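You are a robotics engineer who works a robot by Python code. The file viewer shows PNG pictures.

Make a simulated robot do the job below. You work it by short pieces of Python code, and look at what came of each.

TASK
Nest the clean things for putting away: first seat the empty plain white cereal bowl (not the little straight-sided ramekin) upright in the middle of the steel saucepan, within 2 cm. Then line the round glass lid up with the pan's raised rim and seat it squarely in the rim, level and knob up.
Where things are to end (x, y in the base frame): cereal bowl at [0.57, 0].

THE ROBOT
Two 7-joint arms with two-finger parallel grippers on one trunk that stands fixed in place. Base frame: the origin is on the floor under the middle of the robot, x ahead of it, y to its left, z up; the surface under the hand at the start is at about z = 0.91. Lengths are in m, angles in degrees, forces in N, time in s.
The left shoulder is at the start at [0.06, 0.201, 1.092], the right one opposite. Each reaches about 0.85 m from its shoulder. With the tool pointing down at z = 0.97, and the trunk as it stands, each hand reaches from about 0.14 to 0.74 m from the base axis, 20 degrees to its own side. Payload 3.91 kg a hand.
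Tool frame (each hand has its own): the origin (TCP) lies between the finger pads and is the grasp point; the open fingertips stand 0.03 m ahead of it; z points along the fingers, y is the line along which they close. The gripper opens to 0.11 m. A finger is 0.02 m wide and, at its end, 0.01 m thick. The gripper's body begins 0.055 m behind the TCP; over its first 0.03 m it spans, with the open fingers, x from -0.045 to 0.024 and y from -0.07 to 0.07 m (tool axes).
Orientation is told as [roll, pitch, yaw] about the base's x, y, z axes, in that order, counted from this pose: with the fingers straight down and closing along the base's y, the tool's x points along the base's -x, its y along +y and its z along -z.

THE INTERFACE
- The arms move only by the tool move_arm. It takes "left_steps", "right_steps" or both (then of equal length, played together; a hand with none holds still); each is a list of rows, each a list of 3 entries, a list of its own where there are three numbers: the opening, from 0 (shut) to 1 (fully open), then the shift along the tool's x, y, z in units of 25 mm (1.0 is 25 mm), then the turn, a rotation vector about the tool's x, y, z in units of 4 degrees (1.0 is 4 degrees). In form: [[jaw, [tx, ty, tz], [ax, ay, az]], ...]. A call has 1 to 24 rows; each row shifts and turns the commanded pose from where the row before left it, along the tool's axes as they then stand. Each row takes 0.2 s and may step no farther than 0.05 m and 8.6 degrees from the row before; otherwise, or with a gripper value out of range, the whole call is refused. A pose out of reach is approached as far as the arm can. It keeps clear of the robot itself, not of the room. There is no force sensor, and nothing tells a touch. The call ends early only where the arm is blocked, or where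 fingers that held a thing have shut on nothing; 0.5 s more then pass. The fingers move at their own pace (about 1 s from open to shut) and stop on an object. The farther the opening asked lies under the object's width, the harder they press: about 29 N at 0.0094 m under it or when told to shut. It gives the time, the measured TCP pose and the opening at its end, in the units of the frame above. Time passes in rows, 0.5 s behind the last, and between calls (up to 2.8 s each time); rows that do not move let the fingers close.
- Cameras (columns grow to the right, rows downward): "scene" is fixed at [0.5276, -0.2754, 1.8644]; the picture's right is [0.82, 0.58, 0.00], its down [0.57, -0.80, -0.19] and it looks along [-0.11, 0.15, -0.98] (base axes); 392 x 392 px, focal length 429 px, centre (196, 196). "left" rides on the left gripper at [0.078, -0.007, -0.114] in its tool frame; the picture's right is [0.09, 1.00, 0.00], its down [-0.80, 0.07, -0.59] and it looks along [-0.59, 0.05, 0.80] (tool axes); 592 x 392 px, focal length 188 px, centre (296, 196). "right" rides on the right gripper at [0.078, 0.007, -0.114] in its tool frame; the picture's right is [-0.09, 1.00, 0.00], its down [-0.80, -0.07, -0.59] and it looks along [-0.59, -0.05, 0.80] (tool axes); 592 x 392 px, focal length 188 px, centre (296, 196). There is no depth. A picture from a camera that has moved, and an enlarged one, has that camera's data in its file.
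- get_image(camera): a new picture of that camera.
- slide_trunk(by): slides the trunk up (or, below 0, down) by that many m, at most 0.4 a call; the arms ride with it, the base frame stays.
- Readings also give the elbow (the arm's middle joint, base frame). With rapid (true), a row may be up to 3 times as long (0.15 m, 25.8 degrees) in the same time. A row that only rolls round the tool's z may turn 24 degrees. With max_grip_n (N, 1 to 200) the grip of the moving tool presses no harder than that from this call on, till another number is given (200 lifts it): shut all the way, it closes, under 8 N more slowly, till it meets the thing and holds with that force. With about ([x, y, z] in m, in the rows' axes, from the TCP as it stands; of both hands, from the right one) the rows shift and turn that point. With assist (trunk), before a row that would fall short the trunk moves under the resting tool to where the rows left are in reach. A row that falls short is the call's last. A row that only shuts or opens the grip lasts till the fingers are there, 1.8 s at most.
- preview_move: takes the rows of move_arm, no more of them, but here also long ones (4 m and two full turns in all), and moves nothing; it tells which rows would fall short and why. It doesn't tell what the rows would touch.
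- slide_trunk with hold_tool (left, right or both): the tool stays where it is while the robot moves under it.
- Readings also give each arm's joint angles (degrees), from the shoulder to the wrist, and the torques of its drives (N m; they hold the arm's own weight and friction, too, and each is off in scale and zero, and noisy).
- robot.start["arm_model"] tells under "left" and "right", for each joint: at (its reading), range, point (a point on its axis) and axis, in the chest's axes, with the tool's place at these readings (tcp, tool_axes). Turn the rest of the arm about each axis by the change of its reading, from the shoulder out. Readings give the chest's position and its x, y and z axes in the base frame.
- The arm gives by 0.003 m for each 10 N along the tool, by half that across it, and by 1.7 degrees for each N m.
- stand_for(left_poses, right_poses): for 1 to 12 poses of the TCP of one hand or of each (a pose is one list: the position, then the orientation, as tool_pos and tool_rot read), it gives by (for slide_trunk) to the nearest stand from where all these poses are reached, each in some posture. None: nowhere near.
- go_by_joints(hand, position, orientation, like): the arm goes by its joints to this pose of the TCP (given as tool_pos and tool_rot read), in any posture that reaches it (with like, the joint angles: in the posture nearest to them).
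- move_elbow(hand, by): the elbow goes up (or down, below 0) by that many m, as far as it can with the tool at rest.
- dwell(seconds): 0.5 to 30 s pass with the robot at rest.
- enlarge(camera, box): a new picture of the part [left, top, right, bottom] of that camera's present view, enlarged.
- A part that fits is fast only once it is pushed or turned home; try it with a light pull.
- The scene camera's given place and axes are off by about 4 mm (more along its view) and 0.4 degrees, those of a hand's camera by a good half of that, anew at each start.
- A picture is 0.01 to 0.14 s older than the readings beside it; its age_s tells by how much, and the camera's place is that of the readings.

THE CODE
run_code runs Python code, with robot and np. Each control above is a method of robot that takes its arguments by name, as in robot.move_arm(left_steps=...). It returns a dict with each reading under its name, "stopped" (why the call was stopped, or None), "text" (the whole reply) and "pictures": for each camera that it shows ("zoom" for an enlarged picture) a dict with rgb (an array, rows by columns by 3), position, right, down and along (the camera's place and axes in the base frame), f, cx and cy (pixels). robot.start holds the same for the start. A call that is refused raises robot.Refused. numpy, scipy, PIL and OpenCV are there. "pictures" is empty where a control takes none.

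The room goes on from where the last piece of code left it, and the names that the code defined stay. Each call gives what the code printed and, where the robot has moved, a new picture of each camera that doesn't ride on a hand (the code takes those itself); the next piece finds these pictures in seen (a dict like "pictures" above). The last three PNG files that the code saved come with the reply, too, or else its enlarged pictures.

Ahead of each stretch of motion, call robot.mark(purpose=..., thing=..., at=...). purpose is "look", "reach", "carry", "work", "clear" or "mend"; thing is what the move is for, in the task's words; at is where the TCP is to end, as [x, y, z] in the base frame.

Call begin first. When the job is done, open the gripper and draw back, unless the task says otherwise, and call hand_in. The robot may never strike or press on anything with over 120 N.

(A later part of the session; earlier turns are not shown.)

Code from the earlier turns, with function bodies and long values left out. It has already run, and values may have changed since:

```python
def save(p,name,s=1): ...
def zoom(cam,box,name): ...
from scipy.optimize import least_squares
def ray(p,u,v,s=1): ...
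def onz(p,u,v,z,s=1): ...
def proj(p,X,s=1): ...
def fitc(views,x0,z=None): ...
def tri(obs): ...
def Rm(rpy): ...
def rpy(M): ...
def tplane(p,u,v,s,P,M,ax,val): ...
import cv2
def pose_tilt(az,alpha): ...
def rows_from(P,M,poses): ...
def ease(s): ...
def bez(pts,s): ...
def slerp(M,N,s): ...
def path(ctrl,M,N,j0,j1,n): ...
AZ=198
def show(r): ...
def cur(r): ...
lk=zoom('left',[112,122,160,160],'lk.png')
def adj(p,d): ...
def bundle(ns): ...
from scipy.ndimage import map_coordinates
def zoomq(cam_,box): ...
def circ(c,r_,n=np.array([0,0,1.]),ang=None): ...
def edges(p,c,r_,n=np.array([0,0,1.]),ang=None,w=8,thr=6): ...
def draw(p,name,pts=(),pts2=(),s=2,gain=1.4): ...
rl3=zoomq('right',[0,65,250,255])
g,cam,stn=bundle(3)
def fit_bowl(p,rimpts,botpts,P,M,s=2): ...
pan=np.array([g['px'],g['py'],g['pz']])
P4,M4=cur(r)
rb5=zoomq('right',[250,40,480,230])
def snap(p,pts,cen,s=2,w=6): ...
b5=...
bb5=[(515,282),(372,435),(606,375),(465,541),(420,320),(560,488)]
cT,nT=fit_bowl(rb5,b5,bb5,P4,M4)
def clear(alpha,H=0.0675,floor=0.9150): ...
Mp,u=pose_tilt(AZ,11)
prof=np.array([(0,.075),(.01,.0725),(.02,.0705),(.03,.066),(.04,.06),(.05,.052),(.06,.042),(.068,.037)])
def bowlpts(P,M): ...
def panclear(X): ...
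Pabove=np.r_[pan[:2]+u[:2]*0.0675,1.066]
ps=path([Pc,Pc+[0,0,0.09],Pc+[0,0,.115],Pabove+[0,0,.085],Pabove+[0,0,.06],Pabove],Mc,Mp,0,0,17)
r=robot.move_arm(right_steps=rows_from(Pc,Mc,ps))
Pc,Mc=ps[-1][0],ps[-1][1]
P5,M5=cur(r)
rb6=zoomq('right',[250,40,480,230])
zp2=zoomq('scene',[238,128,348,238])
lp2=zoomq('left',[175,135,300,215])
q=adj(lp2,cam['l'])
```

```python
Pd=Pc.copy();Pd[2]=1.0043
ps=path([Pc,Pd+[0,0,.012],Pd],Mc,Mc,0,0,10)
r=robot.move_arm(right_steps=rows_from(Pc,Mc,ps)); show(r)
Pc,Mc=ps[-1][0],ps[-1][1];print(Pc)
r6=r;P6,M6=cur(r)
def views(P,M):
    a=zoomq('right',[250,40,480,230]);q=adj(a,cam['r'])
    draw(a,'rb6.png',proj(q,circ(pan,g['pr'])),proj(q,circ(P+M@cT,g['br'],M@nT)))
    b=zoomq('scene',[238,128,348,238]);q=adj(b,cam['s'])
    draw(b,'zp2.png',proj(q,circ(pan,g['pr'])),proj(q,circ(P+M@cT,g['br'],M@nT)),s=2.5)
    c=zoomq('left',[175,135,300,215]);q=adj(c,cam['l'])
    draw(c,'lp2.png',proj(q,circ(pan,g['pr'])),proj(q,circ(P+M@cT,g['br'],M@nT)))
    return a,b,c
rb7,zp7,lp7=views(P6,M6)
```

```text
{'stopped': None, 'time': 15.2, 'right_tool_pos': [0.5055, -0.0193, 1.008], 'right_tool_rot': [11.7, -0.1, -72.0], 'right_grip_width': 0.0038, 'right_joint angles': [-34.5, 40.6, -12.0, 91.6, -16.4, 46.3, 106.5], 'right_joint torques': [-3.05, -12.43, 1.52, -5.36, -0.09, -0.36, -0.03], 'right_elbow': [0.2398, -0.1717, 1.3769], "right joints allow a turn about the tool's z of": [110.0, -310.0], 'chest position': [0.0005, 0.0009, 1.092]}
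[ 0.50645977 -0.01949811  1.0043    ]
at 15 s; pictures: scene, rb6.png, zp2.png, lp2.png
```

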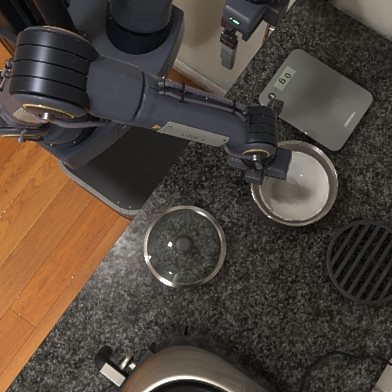

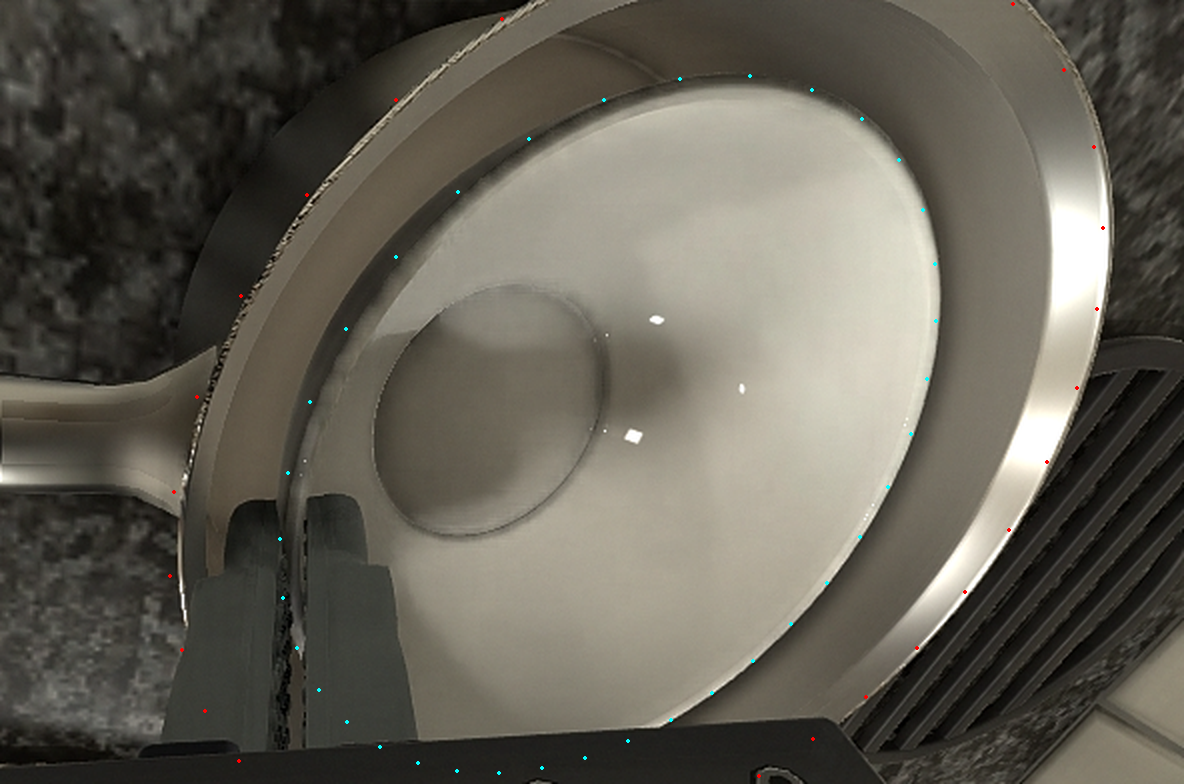

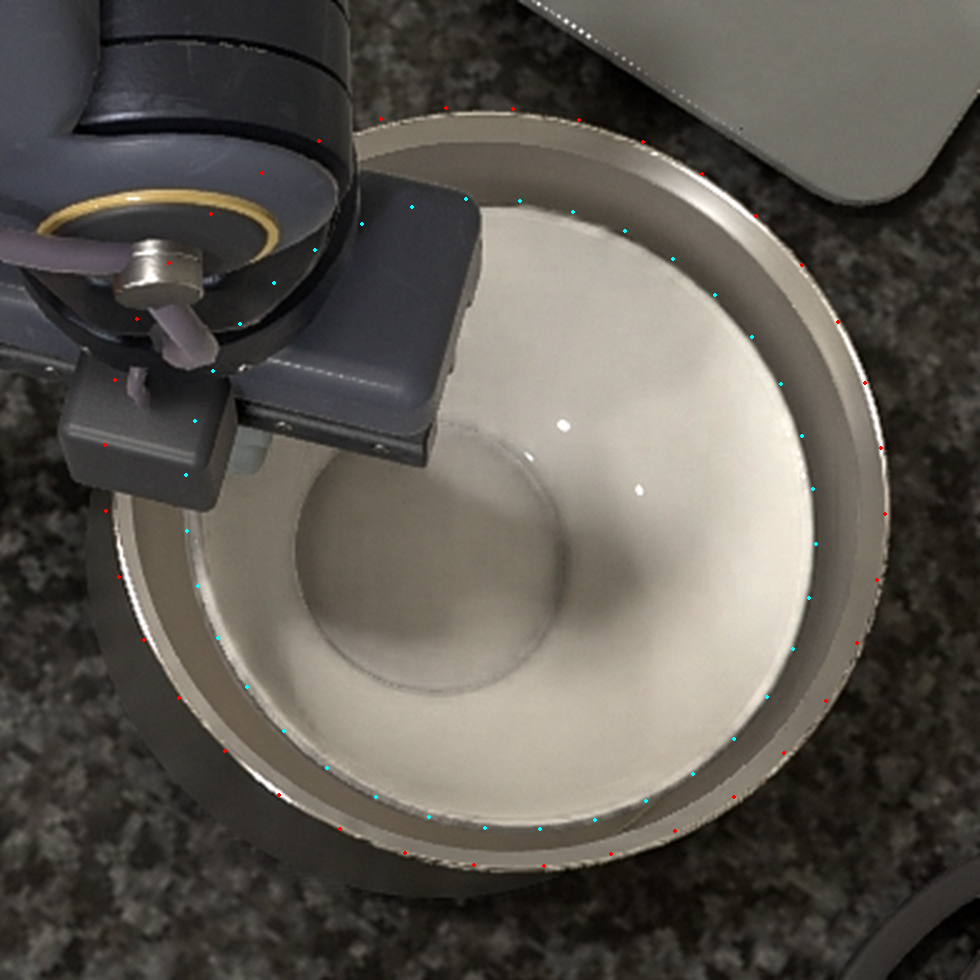

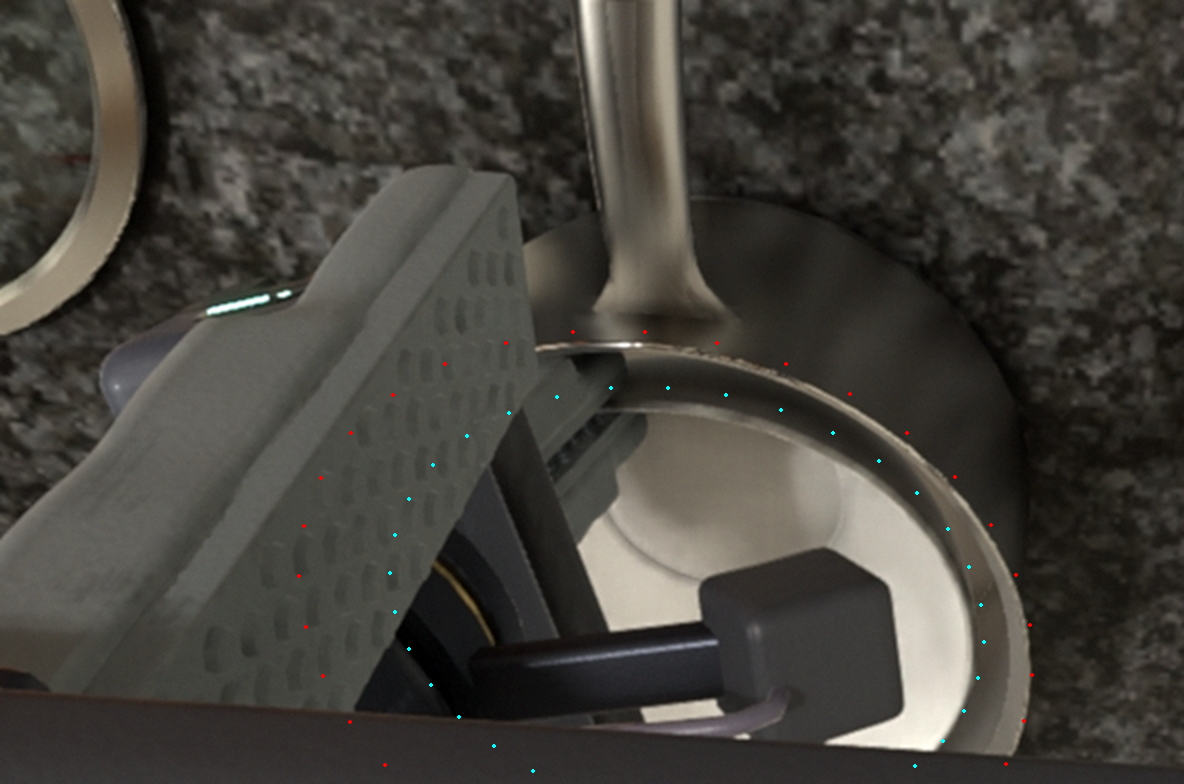

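```python
Pa=Pc+[0,0,0.003]
Pout=Pa-Mc[:,2]*0.045
robot.mark(purpose='clear',thing='cereal bowl',at=[float(x) for x in Pout])
ps=[(Pc+[0,0,.0015],Mc,.083),(Pa,Mc,.083),(Pa,Mc,.083),(Pa,Mc,.083)]
for d,j in [(.002,.083),(.005,.083),(.009,.083),(.015,.083),(.024,.083),(.035,.14),(.045,.22)]: ps.append((Pa-Mc[:,2]*d,Mc,j))
r=robot.move_arm(right_steps=rows_from(Pc,Mc,ps)); show(r)
Pc,Mc=ps[-1][0],ps[-1][1];print(Pc)
r7=r;P7,M7=cur(r)
rb8,zp8,lp8=views(P6,M6)
```

```text
{'stopped': None, 'time': 18.0, 'right_tool_pos': [0.4964, -0.0236, 1.0529], 'right_tool_rot': [11.0, 0.2, -72.1], 'right_grip_width': 0.0237, 'right_joint angles': [-36.1, 35.8, -11.8, 89.8, -15.5, 53.7, 106.1], 'right_joint torques': [-3.27, -12.54, 2.15, -5.58, -0.01, -0.21, -0.01], 'right_elbow': [0.221, -0.1886, 1.3922], "right joints allow a turn about the tool's z of": [110.0, -310.0], 'chest position': [0.0008, 0.0009, 1.092]}
[ 0.49829361 -0.02215146  1.05147322]
at 18 s; pictures: scene, rb6.png, zp2.png, lp2.png
```

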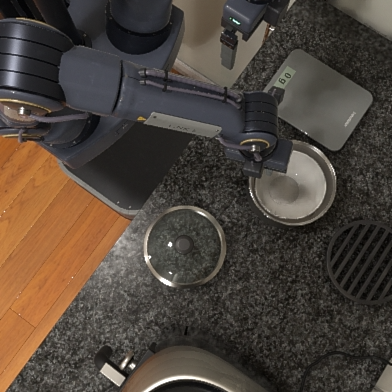

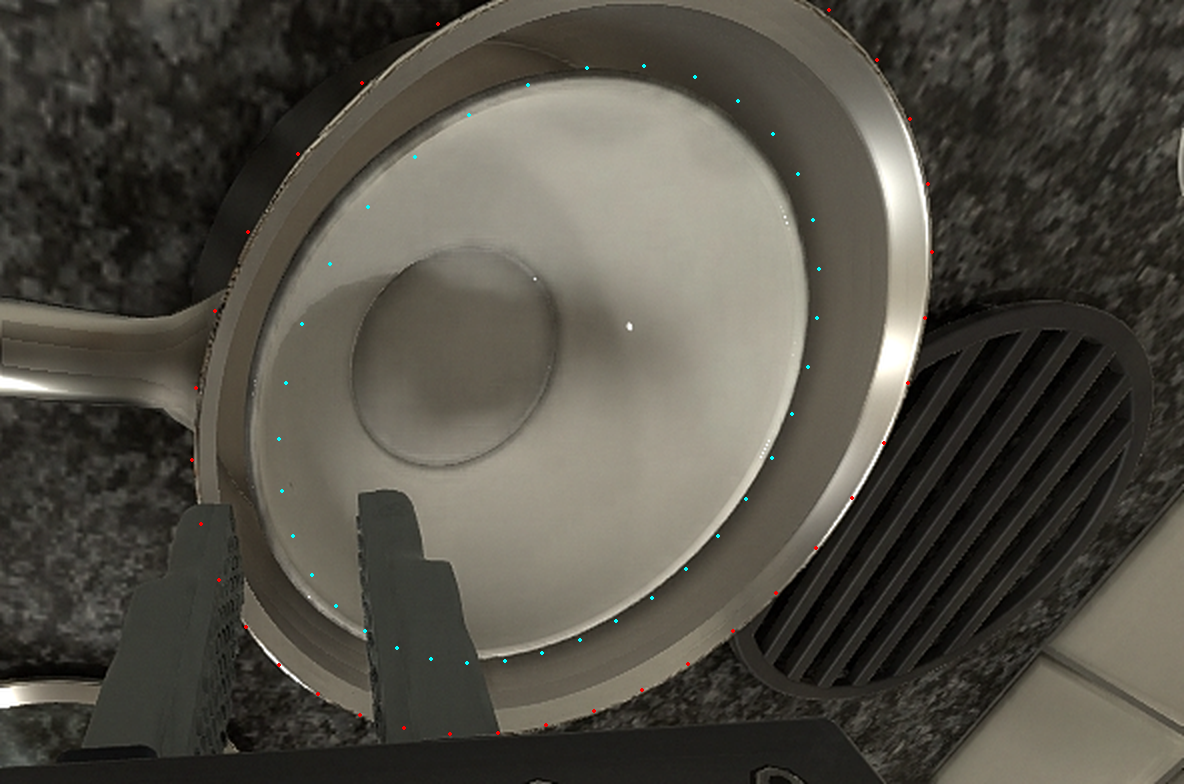

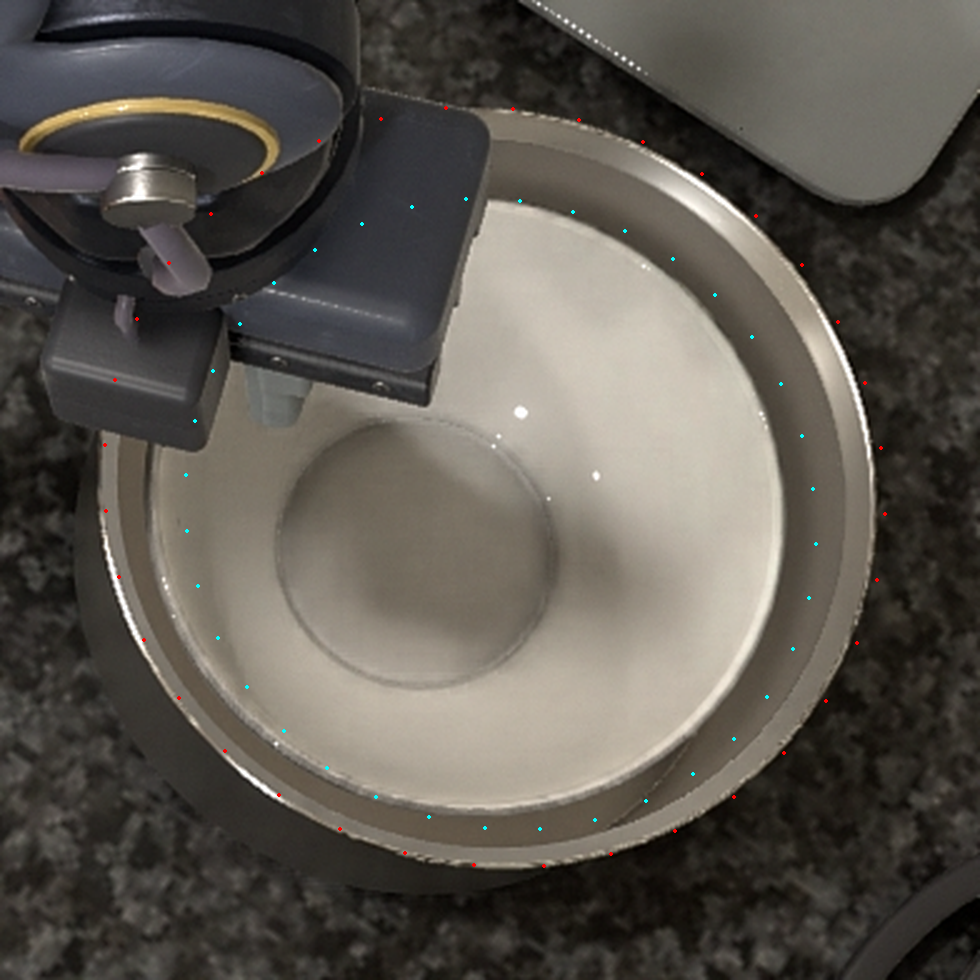

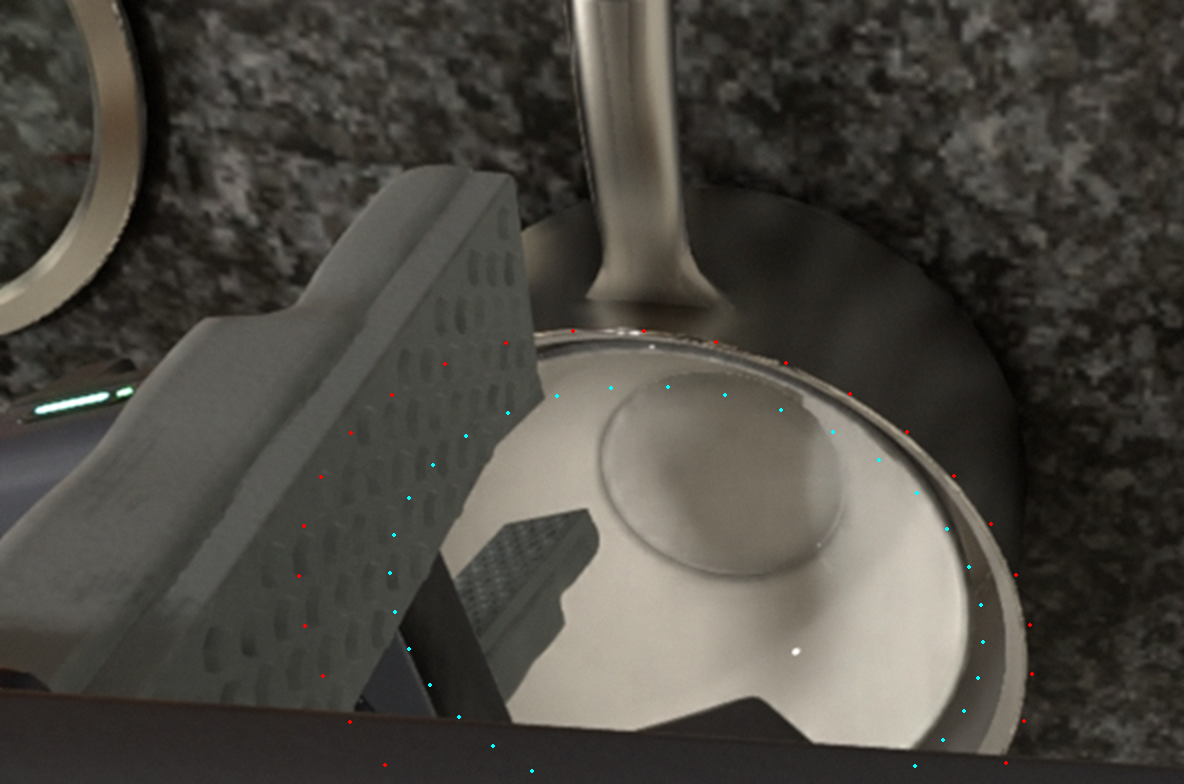

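```python
qs=adj(zp8,cam['s']);qr=adj(rb8,cam['r'])
p8s=[(500,107),(700,178),(876,490),(780,748),(510,869),(275,796),(99,480)]
p8r=[(195,460),(250,232),(440,28),(828,14),(931,250),(852,498),(688,662),(500,735),(280,665)]
print('pan',fitc([(qs,2.5,p8s)],[.57,0,.09,1],g['pz']),fitc([(qr,2,p8r)],[.57,0,.09,1],g['pz']))
b8r=[(247,440),(590,68),(809,300),(490,660),(700,540),(740,130),(310,600)]
b8s=[(500,199),(785,520),(475,814),(149,490),(690,280),(690,738),(260,742)]
print('bowl',fitc([(qs,2.5,b8s),(qr,2,b8r)],[.57,0,.075,.98]))
fit_bowl(rb8,b8r,[(470,246),(351,370),(559,335),(440,466)],P7,M7)
q=adj(rl3,cam['r']+stn[2]);ql=adj(lk,cam['l'])
def axisfit(vs,x0):
    f=least_squares(lambda x:[np.hypot(*(onz(q_,*uv,x[1],2)[:2]-[g['lx'],g['ly']]))-x[0] for q_,pts in vs for uv in pts],x0);return f.x.round(4),np.std(f.fun).round(4)
print('knob base',axisfit([(q,[(460,515),(500,504),(550,517),(580,543),(589,570)]),(ql,[(690,239),(770,268),(835,335),(857,395),(840,440)])],[.012,.94]))
print('knob top',axisfit([(q,[(375,632),(440,596),(520,645),(455,683)]),(ql,[(428,390),(510,329),(689,485),(605,550)])],[.012,.97]))
print('ring top',axisfit([(q,[(340,99),(8,320),(600,147),(820,285),(939,520)])],[.085,.925]))
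zl2=zoomq('scene',[135,196,235,296]);q=adj(zl2,cam['s'])
draw(zl2,'zl2.png',proj(q,circ([g['lx'],g['ly'],g['lz']],g['lr'])),proj(q,circ([g['lx'],g['ly'],g['kz']],g['kr'])))
```

```text
pan (array([5.693e-01, 5.000e-04, 8.900e-02]), np.float64(0.0003)) (array([0.5707, 0.001 , 0.0889]), np.float64(0.0004))
bowl (array([5.697e-01, 3.000e-04, 7.470e-02, 9.832e-01]), np.float64(0.001))
centre tool [ 0.0589  0.0738 -0.0795] tilt [37.5 38.6] rim pt [ 0.0833  0.0106 -0.1114] rms 0.0035 world [0.5329 0.0498 1.1453] [0.222 0.609 0.762]
knob base (array([0.0121, 0.9418]), np.float64(0.0002))
knob top (array([0.0111, 0.9687]), np.float64(0.0007))
ring top (array([0.0825, 0.9226]), np.float64(0.0003))
at 18 s; pictures: zl2.png
```

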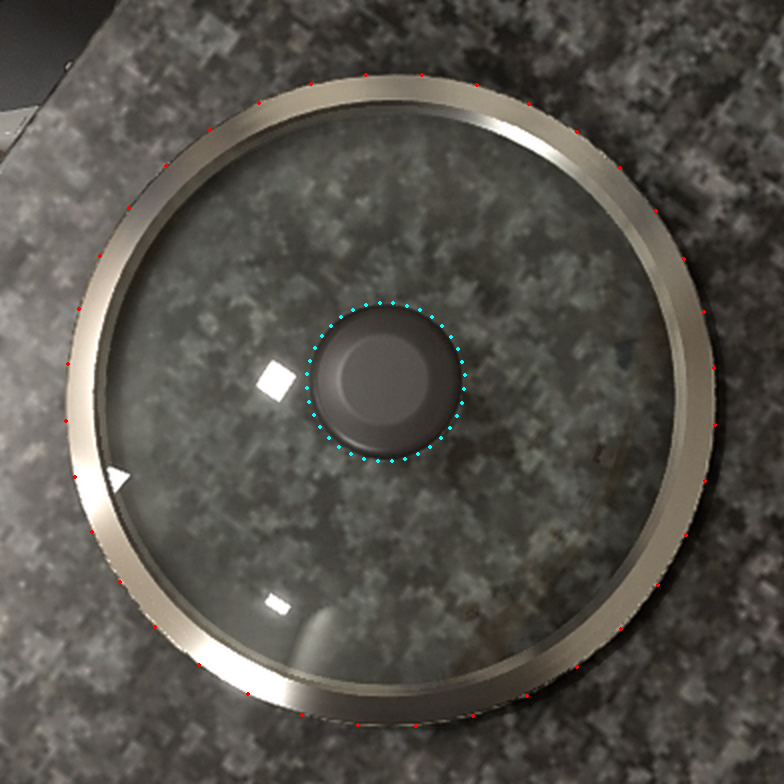

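```python
Ml_,_=pose_tilt(AZ,0)
Pk=np.array([g['lx'],g['ly'],0.977])
Pc=Pc+[-0.0013,-0.0009,0.0014]
Ppre=Pk+[0,0,0.034]
ps=path([Pc,Pc+[-0.005,-0.04,0.015],Ppre+[0,0.01,0.055],Ppre],Mc,Ml_,0.22,0.62,11)
robot.mark(purpose='reach',thing='glass lid',at=[float(x) for x in Pk])
r=robot.move_arm(right_steps=rows_from(Pc,Mc,ps)); show(r)
Pc,Mc=ps[-1][0],ps[-1][1];print(Pc)
r8=r;P8,M8=cur(r)
rl4=zoomq('right',[170,50,420,230]);q=adj(rl4,cam['r'])
draw(rl4,'rl4.png',proj(q,circ([g['lx'],g['ly'],g['lz']],g['lr'])),proj(q,circ([g['lx'],g['ly'],g['kz']],g['kr'])))
zp9=zoomq('scene',[238,128,348,238]);q=adj(zp9,cam['s'])
pan=np.array([0.5698,0.0007,g['pz']])
draw(zp9,'zp2.png',proj(q,circ(pan,g['pr'])),proj(q,circ([.5697,.0003,.9832],g['br'])),s=2.5)
```

```text
{'stopped': None, 'time': 20.5, 'right_tool_pos': [0.4599, -0.2288, 1.0094], 'right_tool_rot': [0.4, -0.1, -71.9], 'right_grip_width': 0.0668, 'right_joint angles': [-15.8, 25.9, -17.5, 100.4, -15.2, 55.3, 80.6], 'right_joint torques': [-3.41, -11.28, 2.11, -4.57, -0.03, -0.11, 0.03], 'right_elbow': [0.2023, -0.2671, 1.3913], "right joints allow a turn about the tool's z of": [150.0, -280.0], 'chest position': [0.0007, 0.0004, 1.092]}
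[ 0.46038648 -0.22916878  1.011     ]
at 21 s; pictures: scene, rl4.png, zp2.png
```

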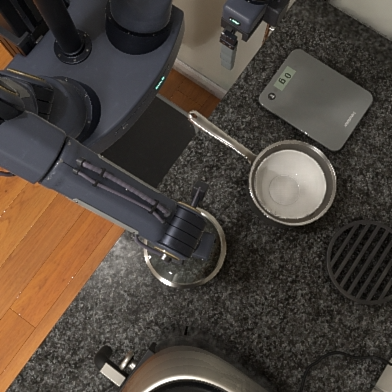

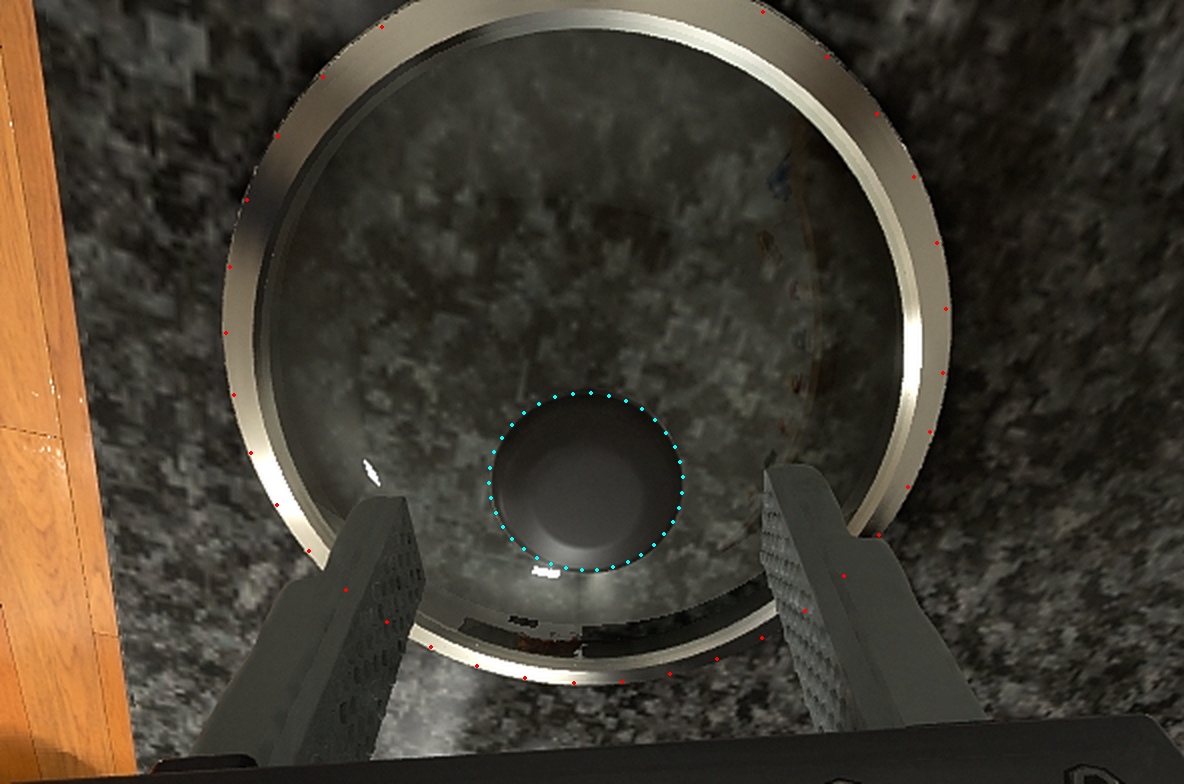

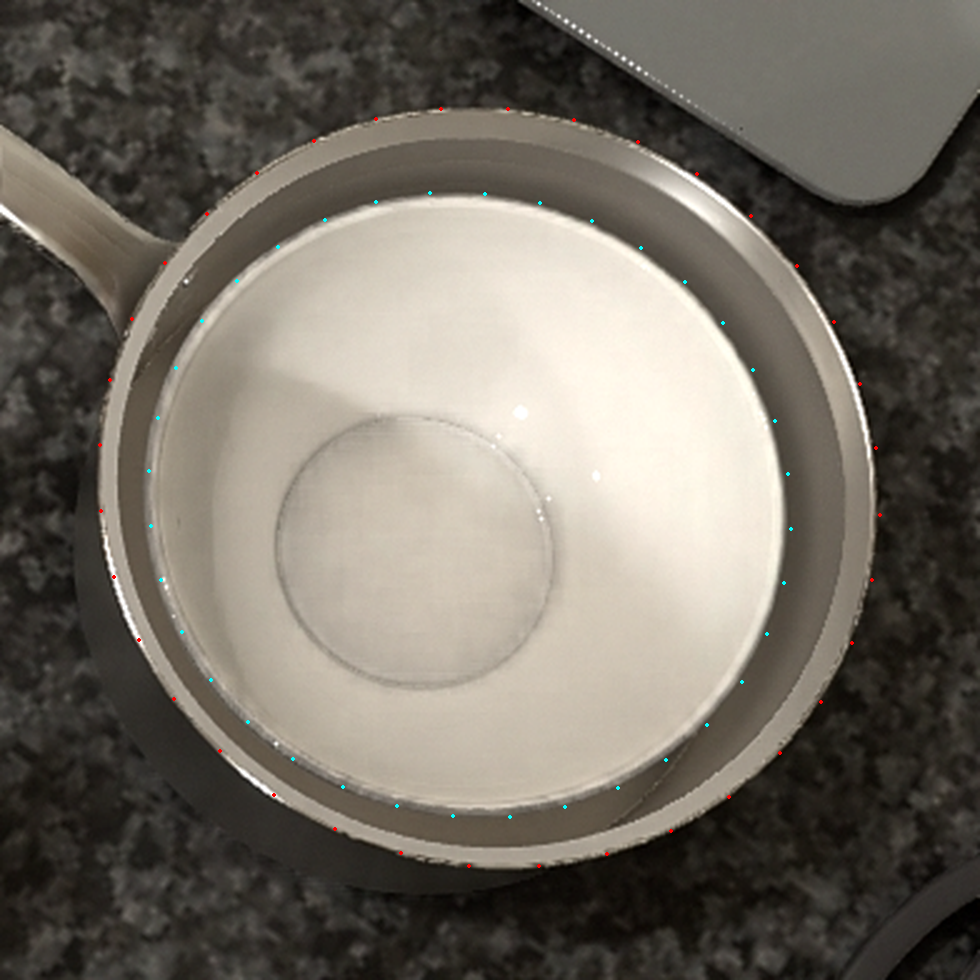

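```python
Pd=Pc+[0.0004,0,-0.031]
ps=path([Pc,Pd],Mc,Mc,0.6,0.52,5)+[(Pd,Mc,0.52)]
rows=rows_from(Pc,Mc,ps)+[[0,[0,0,0],[0,0,0]]]
r=robot.move_arm(right_steps=rows); show(r)
Pc,Mc=ps[-1][0],ps[-1][1];print(Pc)
r9=r;P9,M9=cur(r)
rl5=zoomq('right',[170,50,420,230]);q=adj(rl5,cam['r'])
draw(rl5,'rl4.png',proj(q,circ([g['lx'],g['ly'],g['lz']],g['lr'])),proj(q,circ([g['lx'],g['ly'],g['kz']],g['kr'])))
```

```text
{'stopped': None, 'time': 22.8, 'right_tool_pos': [0.4604, -0.2283, 0.9787], 'right_tool_rot': [0.0, 0.0, -72.0], 'right_grip_width': 0.0401, 'right_joint angles': [-14.4, 29.2, -17.7, 101.9, -15.0, 50.5, 80.4], 'right_joint torques': [-3.61, -12.6, 2.21, -4.17, 0.01, -0.11, 0.0], 'right_elbow': [0.2178, -0.266, 1.386], "right joints allow a turn about the tool's z of": [150.0, -280.0], 'chest position': [0.0009, 0.0004, 1.0919]}
[ 0.46078648 -0.22916878  0.98      ]
at 23 s; pictures: scene, rl4.png
```

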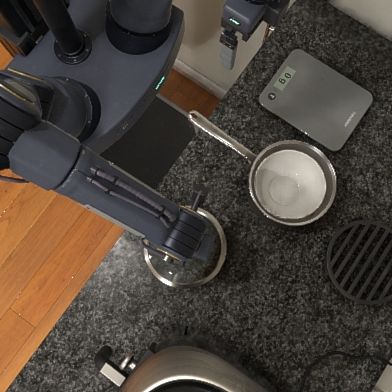

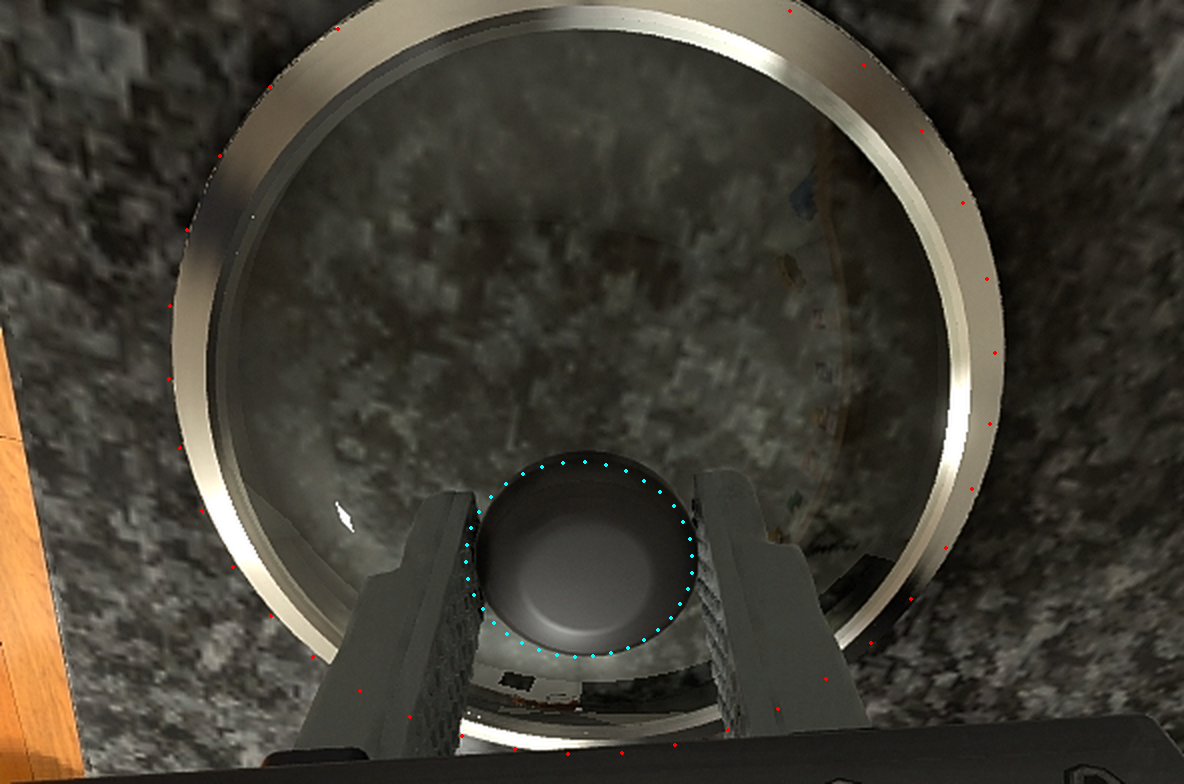

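```python
def fit_ring(q,pts,rad,P,M,x0,s=2,name=''):
    def res(x):
        c=P+M@x[:3];n=M@np.array([x[3],x[4],-1.]);n/=np.linalg.norm(n);r=[]
        for uu,vv in pts:
            o,d=ray(q,uu,vv,s);X=o+d*((c-o)@n)/(d@n);r.append(np.linalg.norm(X-c)-rad)
        return r+[x[3]*.005,x[4]*.005]
    f=least_squares(res,x0,x_scale=[.001]*3+[.01]*2);n=np.array([f.x[3],f.x[4],-1.]);n/=np.linalg.norm(n)
    print(name,'tool',f.x[:3].round(4),'tilt',np.degrees(np.arctan(f.x[3:])).round(1),'rms',np.std(f.fun).round(4),'world',(P+M@f.x[:3]).round(4))
    return f.x[:3],n
l5=snap(rl5,[(340,25),(268,88),(172,340),(182,448),(235,566),(314,654),(812,10),(928,127),(993,277),(1005,355),(978,490),(915,600)],(590,350))
print(fitc([(adj(rl5,cam['r']),2,l5)],[.46,-.23,.09,1],0.921))
lT,lN=fit_ring(adj(rl5,cam['r']),l5,g['lr'],P9,M9,[0,0,.058,0,0])
Pab=np.array([pan[0]-0.0008,pan[1]-0.0008,1.087])
ps=path([Pc,Pc+[0,0,.09],Pc+[0.01,0.02,.15],Pab+[-0.005,-0.01,.045],Pab+[0,0,.025],Pab],Mc,Mc,0,0,18)
print([round(float(panclear(circ(p_[0]-[0,0,.068],.091,ang=np.arange(0,360,2)))),3) for p_ in ps],max(p_[0][2] for p_ in ps))
robot.mark(purpose='carry',thing='glass lid',at=[float(pan[0]),float(pan[1]),1.062])
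r=robot.move_arm(right_steps=rows_from(Pc,Mc,ps)); show(r)
Pc,Mc=ps[-1][0],ps[-1][1];print(Pc)
r10=r;P10,M10=cur(r)
def views2(P,M):
    out=[]
    for c_,box,k,s in(('right',[170,50,420,230],'r',2),('scene',[238,128,348,238],'s',2.5),('left',[175,135,300,215],'l',2)):
        a=zoomq(c_,box);q=adj(a,cam[k]);draw(a,'v_'+k+'.png',proj(q,circ(pan,g['pr'])),proj(q,circ(P+M@lT,g['lr'])),s=s);out.append(a)
    return out
vr,vs,vl=views2(P10,M10)
```

```text
(array([ 0.4616, -0.2276,  0.09  ]), np.float64(0.0002))
 tool [0.0005 0.001  0.0582] tilt [ 1.  -0.5] rms 0.0001 world [ 0.4612 -0.2275  0.9205]
[0.074, 0.074, 0.073, 0.068, 0.058, 0.041, 0.024, 0.033, 0.041, 0.045, 0.045, 0.042, 0.037, 0.031, 0.025, 0.02, 0.017, 0.016] 1.1162773575781464
{'stopped': None, 'time': 26.9, 'right_tool_pos': [0.5691, 0.0017, 1.0862], 'right_tool_rot': [-0.1, 0.0, -72.0], 'right_grip_width': 0.0401, 'right_joint angles': [-31.4, 53.1, -10.0, 53.0, -10.2, 82.9, 98.6], 'right_joint torques': [-4.86, -19.34, 1.87, -6.55, 0.03, -0.05, -0.04], 'right_elbow': [0.2898, -0.1396, 1.3308], "right joints allow a turn about the tool's z of": [80.0, -290.0], 'chest position': [0.0026, 0.0005, 1.0924]}
[ 5.690e-01 -1.000e-04  1.087e+00]
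at 27 s; pictures: scene, v_r.png, v_s.png, v_l.png
```

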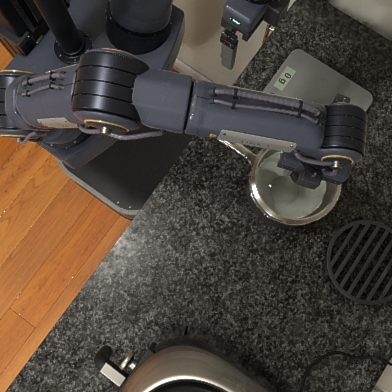

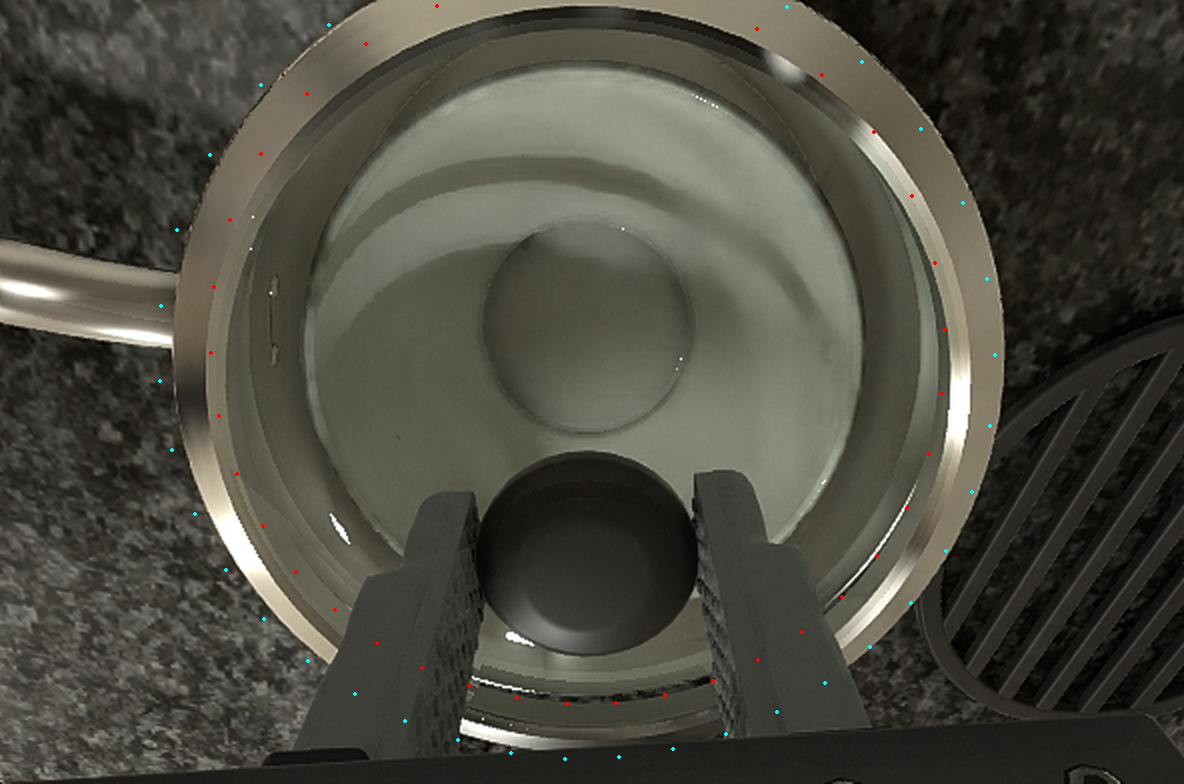

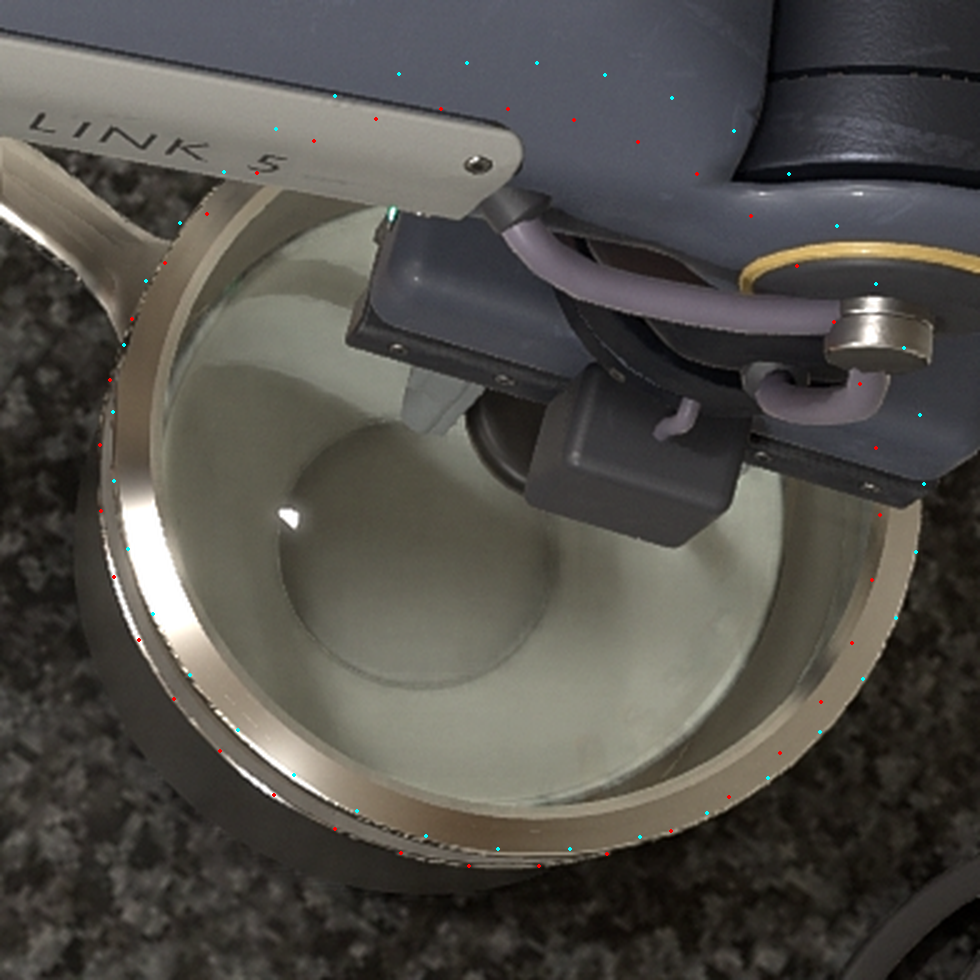

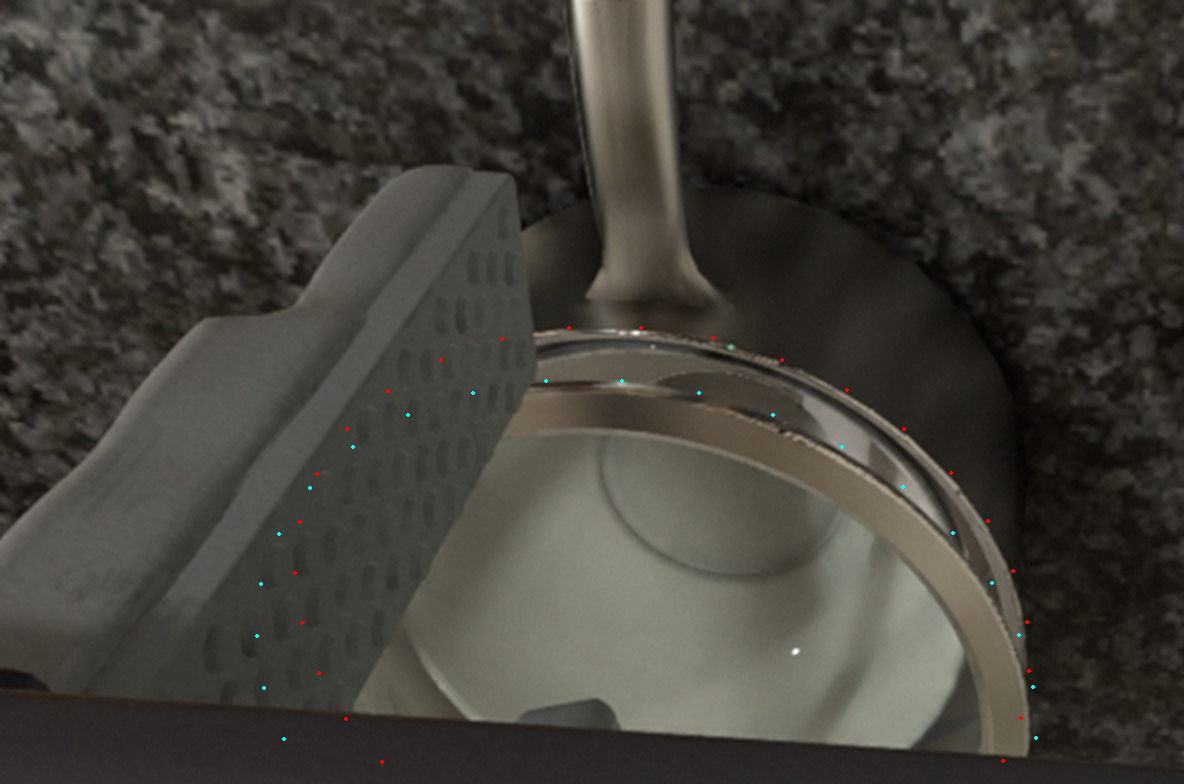

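```python
qs=adj(vs,cam['s']);qr=adj(vr,cam['r']);ql=adj(vl,cam['l'])
ls=[(222,185),(150,282),(127,345),(116,412),(116,481),(128,549),(153,615),(189,677),(237,732),(293,778),(356,815),(426,840),(498,853),(570,853),(641,841),(709,817),(770,781),(822,735),(865,681),(898,618),(918,552)]
ll_=[(546,384),(622,383),(698,397),(770,421),(838,453),(898,494),(948,539),(987,587),(1014,638),(1028,688),(1029,738)]
pl_=[(570,329),(640,328),(713,339),(781,361),(846,392),(902,431),(949,475),(985,523),(1010,572),(1023,622)]
print('scene lid',fitc([(qs,2.5,ls)],[.57,0,.09,1],1.028),'pan',fitc([(qs,2.5,p8s+[(257,172),(165,262)])],[.57,0,.09,1],1.003))
print('scene bowl',fitc([(qs,2.5,b8s+[(277,247)])],[.57,0,.09,1],.983),fitc([(qs,2.5,[(276,540),(555,555),(410,414),(422,690)])],[.57,0,.03,1],.925))
print('right lid',fitc([(qr,2,l5)],[.57,0,.09,1],1.028),'bowl',fitc([(qr,2,[(303,330),(865,345),(585,59),(400,126),(800,160),(380,538),(820,498)])],[.57,0,.075,1],.983),fitc([(qr,2,[(482,325),(694,325),(588,218),(588,434)])],[.57,0,.035,1],.925))
def fitfix(q,pts,rad,z): 
    f=least_squares(lambda x:[np.hypot(*(onz(q,*uv,z,2)[:2]-x))-rad for uv in pts],[.57,0]);return f.x.round(4)
print('left lid',fitfix(ql,ll_,g['lr'],1.028),'pan',fitfix(ql,pl_,g['pr'],1.003))
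```

```text
scene lid (array([0.5707, 0.0015, 0.0898]), np.float64(0.0002)) pan (array([5.694e-01, 5.000e-04, 8.900e-02]), np.float64(0.0003))
scene bowl (array([5.692e-01, 1.000e-04, 7.480e-02]), np.float64(0.0009)) (array([ 5.687e-01, -2.000e-04,  3.490e-02]), np.float64(0.0002))
right lid (array([0.5718, 0.0043, 0.0895]), np.float64(0.0002)) bowl (array([0.5703, 0.0029, 0.0745]), np.float64(0.0003)) (array([0.5709, 0.0033, 0.0343]), np.float64(0.0001))
left lid [0.5708 0.001 ] pan [ 5.7e-01 -1.0e-04]
at 27 s; pictures: none, as the robot has not moved
```

```python
Pd=Pc+[-0.0011,-0.001,-0.026]
ps=path([Pc,Pd+[0,0,.012],Pd+[0,0,.005],Pd],Mc,Mc,0,0,8)
r=robot.move_arm(right_steps=rows_from(Pc,Mc,ps)); show(r)
Pc,Mc=ps[-1][0],ps[-1][1];print(Pc)
r11=r;P11,M11=cur(r)
vr2,vs2,vl2=views2(P11,M11)
```

```text
{'stopped': None, 'time': 28.6, 'right_tool_pos': [0.5676, -0.001, 1.0656], 'right_tool_rot': [-0.2, -0.1, -72.0], 'right_grip_width': 0.0401, 'right_joint angles': [-30.9, 53.4, -10.2, 56.1, -10.2, 79.5, 98.8], 'right_joint torques': [-3.78, -12.15, 2.04, -3.61, 0.34, -0.2, -0.03], 'right_elbow': [0.2944, -0.1416, 1.3267], "right joints allow a turn about the tool's z of": [90.0, -290.0], 'chest position': [0.0024, -0.0003, 1.0922]}
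[ 0.5679 -0.0011  1.061 ]
at 29 s; pictures: scene, v_r.png, v_s.png, v_l.png
```

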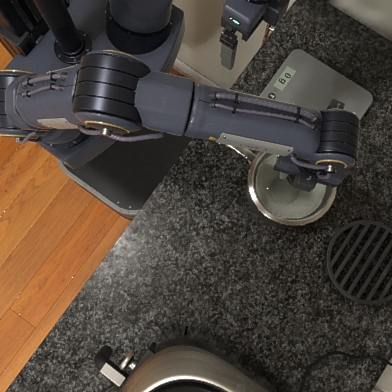

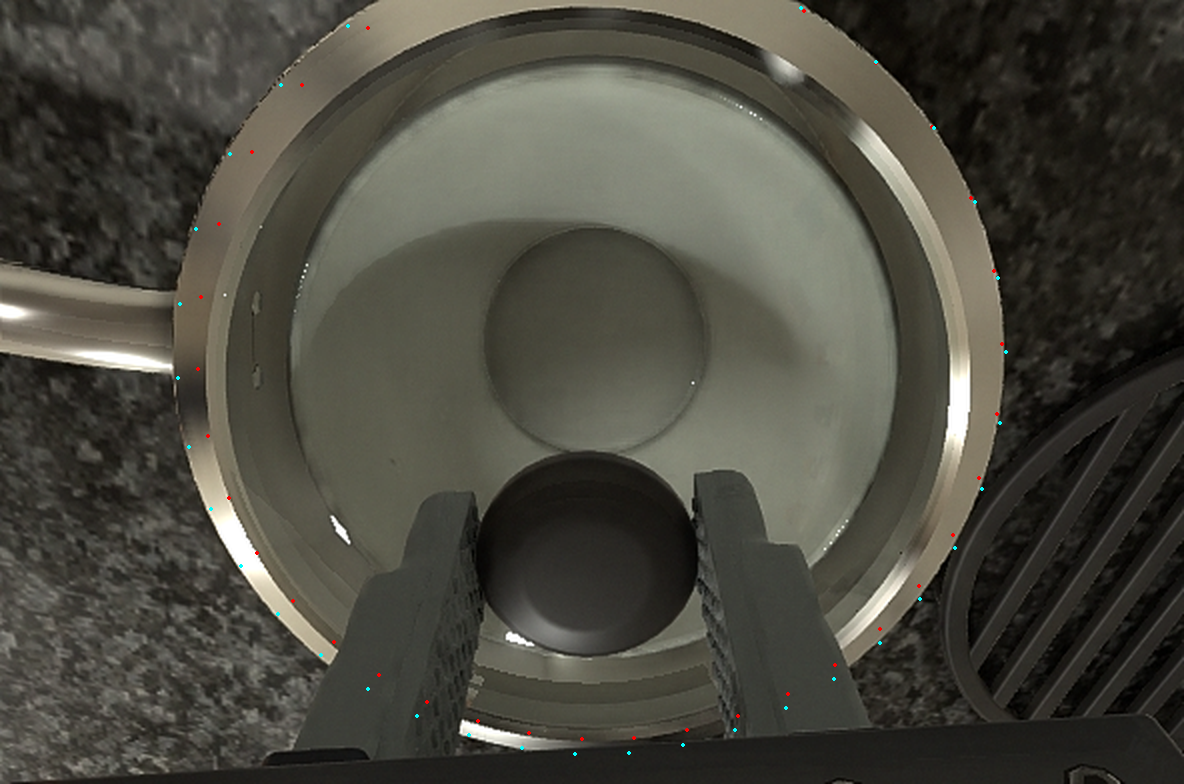

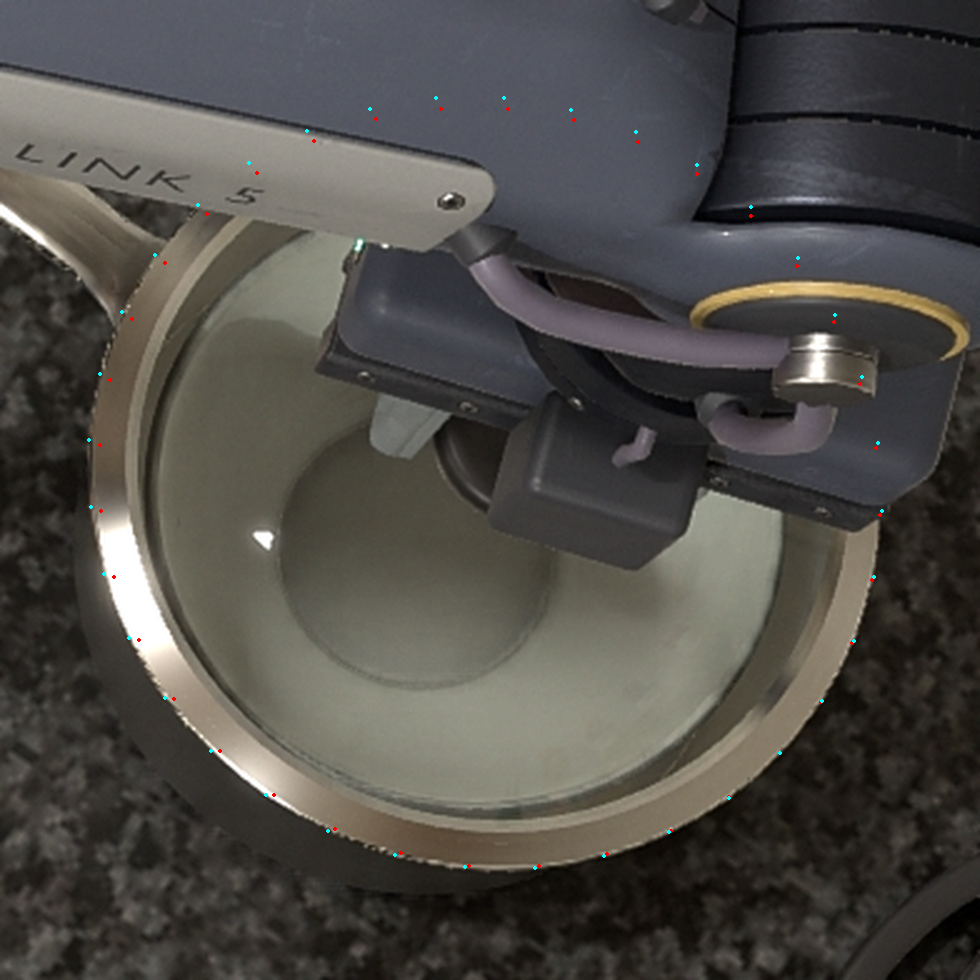

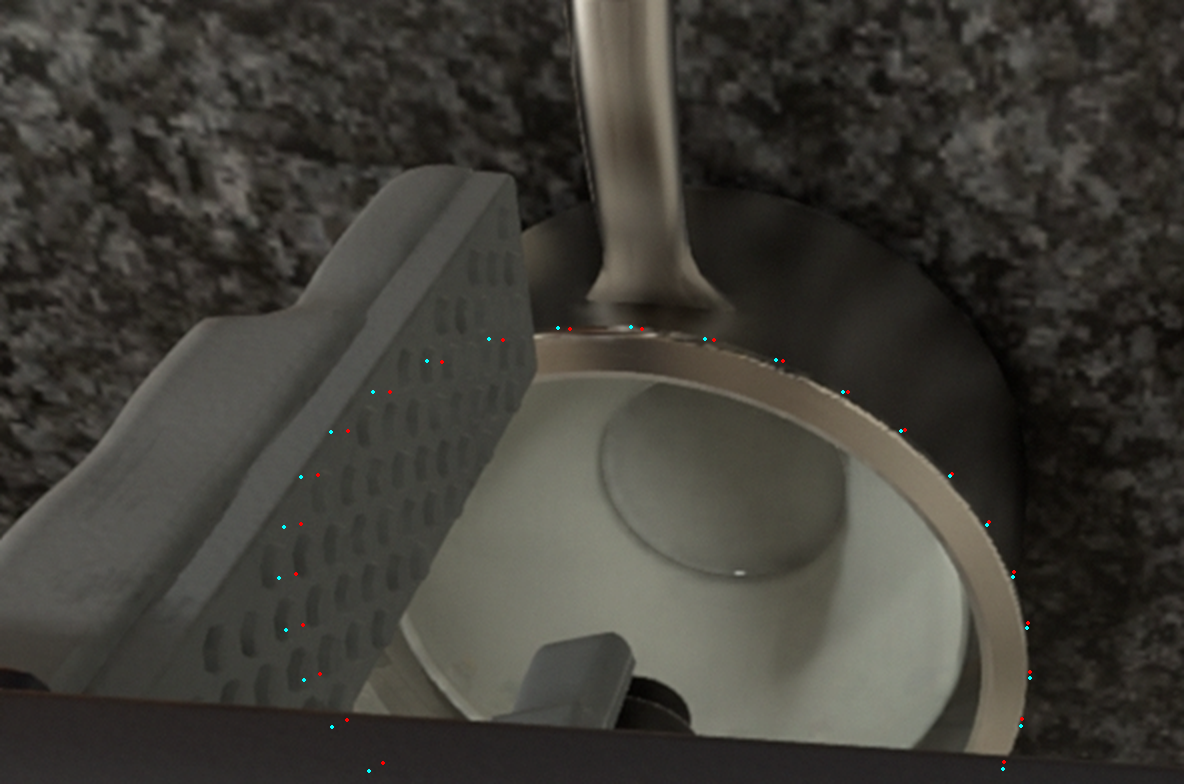

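```python
qs=adj(vs2,cam['s']);ql=adj(vl,cam['l'])
e=edges(qs,[.5693,.0003,1.006],0.09,ang=list(range(210,371,8)),w=5,thr=4)
e=[(a*2.5,b*2.5) for a,b in e];print(len(e))
el=[(558,328),(632,325),(706,336),(777,359),(845,391),(903,430),(950,474),(986,523),(1011,574),(1025,627),(1028,676),(1020,725)]
print(fitc([(qs,2.5,e),(ql,2,el)],[.57,0,.09,1.005]))
print(fitc([(adj(vs,cam['s']),2.5,p8s+[(257,172),(165,262)]),(ql,2,pl_)],[.57,0,.09,1.005]))
a=zoomq('left',[225,155,290,200]);draw(a,'a.png',gain=1.8)
```

```text
21
(array([ 5.6880e-01, -2.0000e-04,  8.9800e-02,  1.0057e+00]), np.float64(0.0002))
(array([5.6930e-01, 2.0000e-04, 8.8900e-02, 1.0039e+00]), np.float64(0.0002))
at 29 s; pictures: a.png
```

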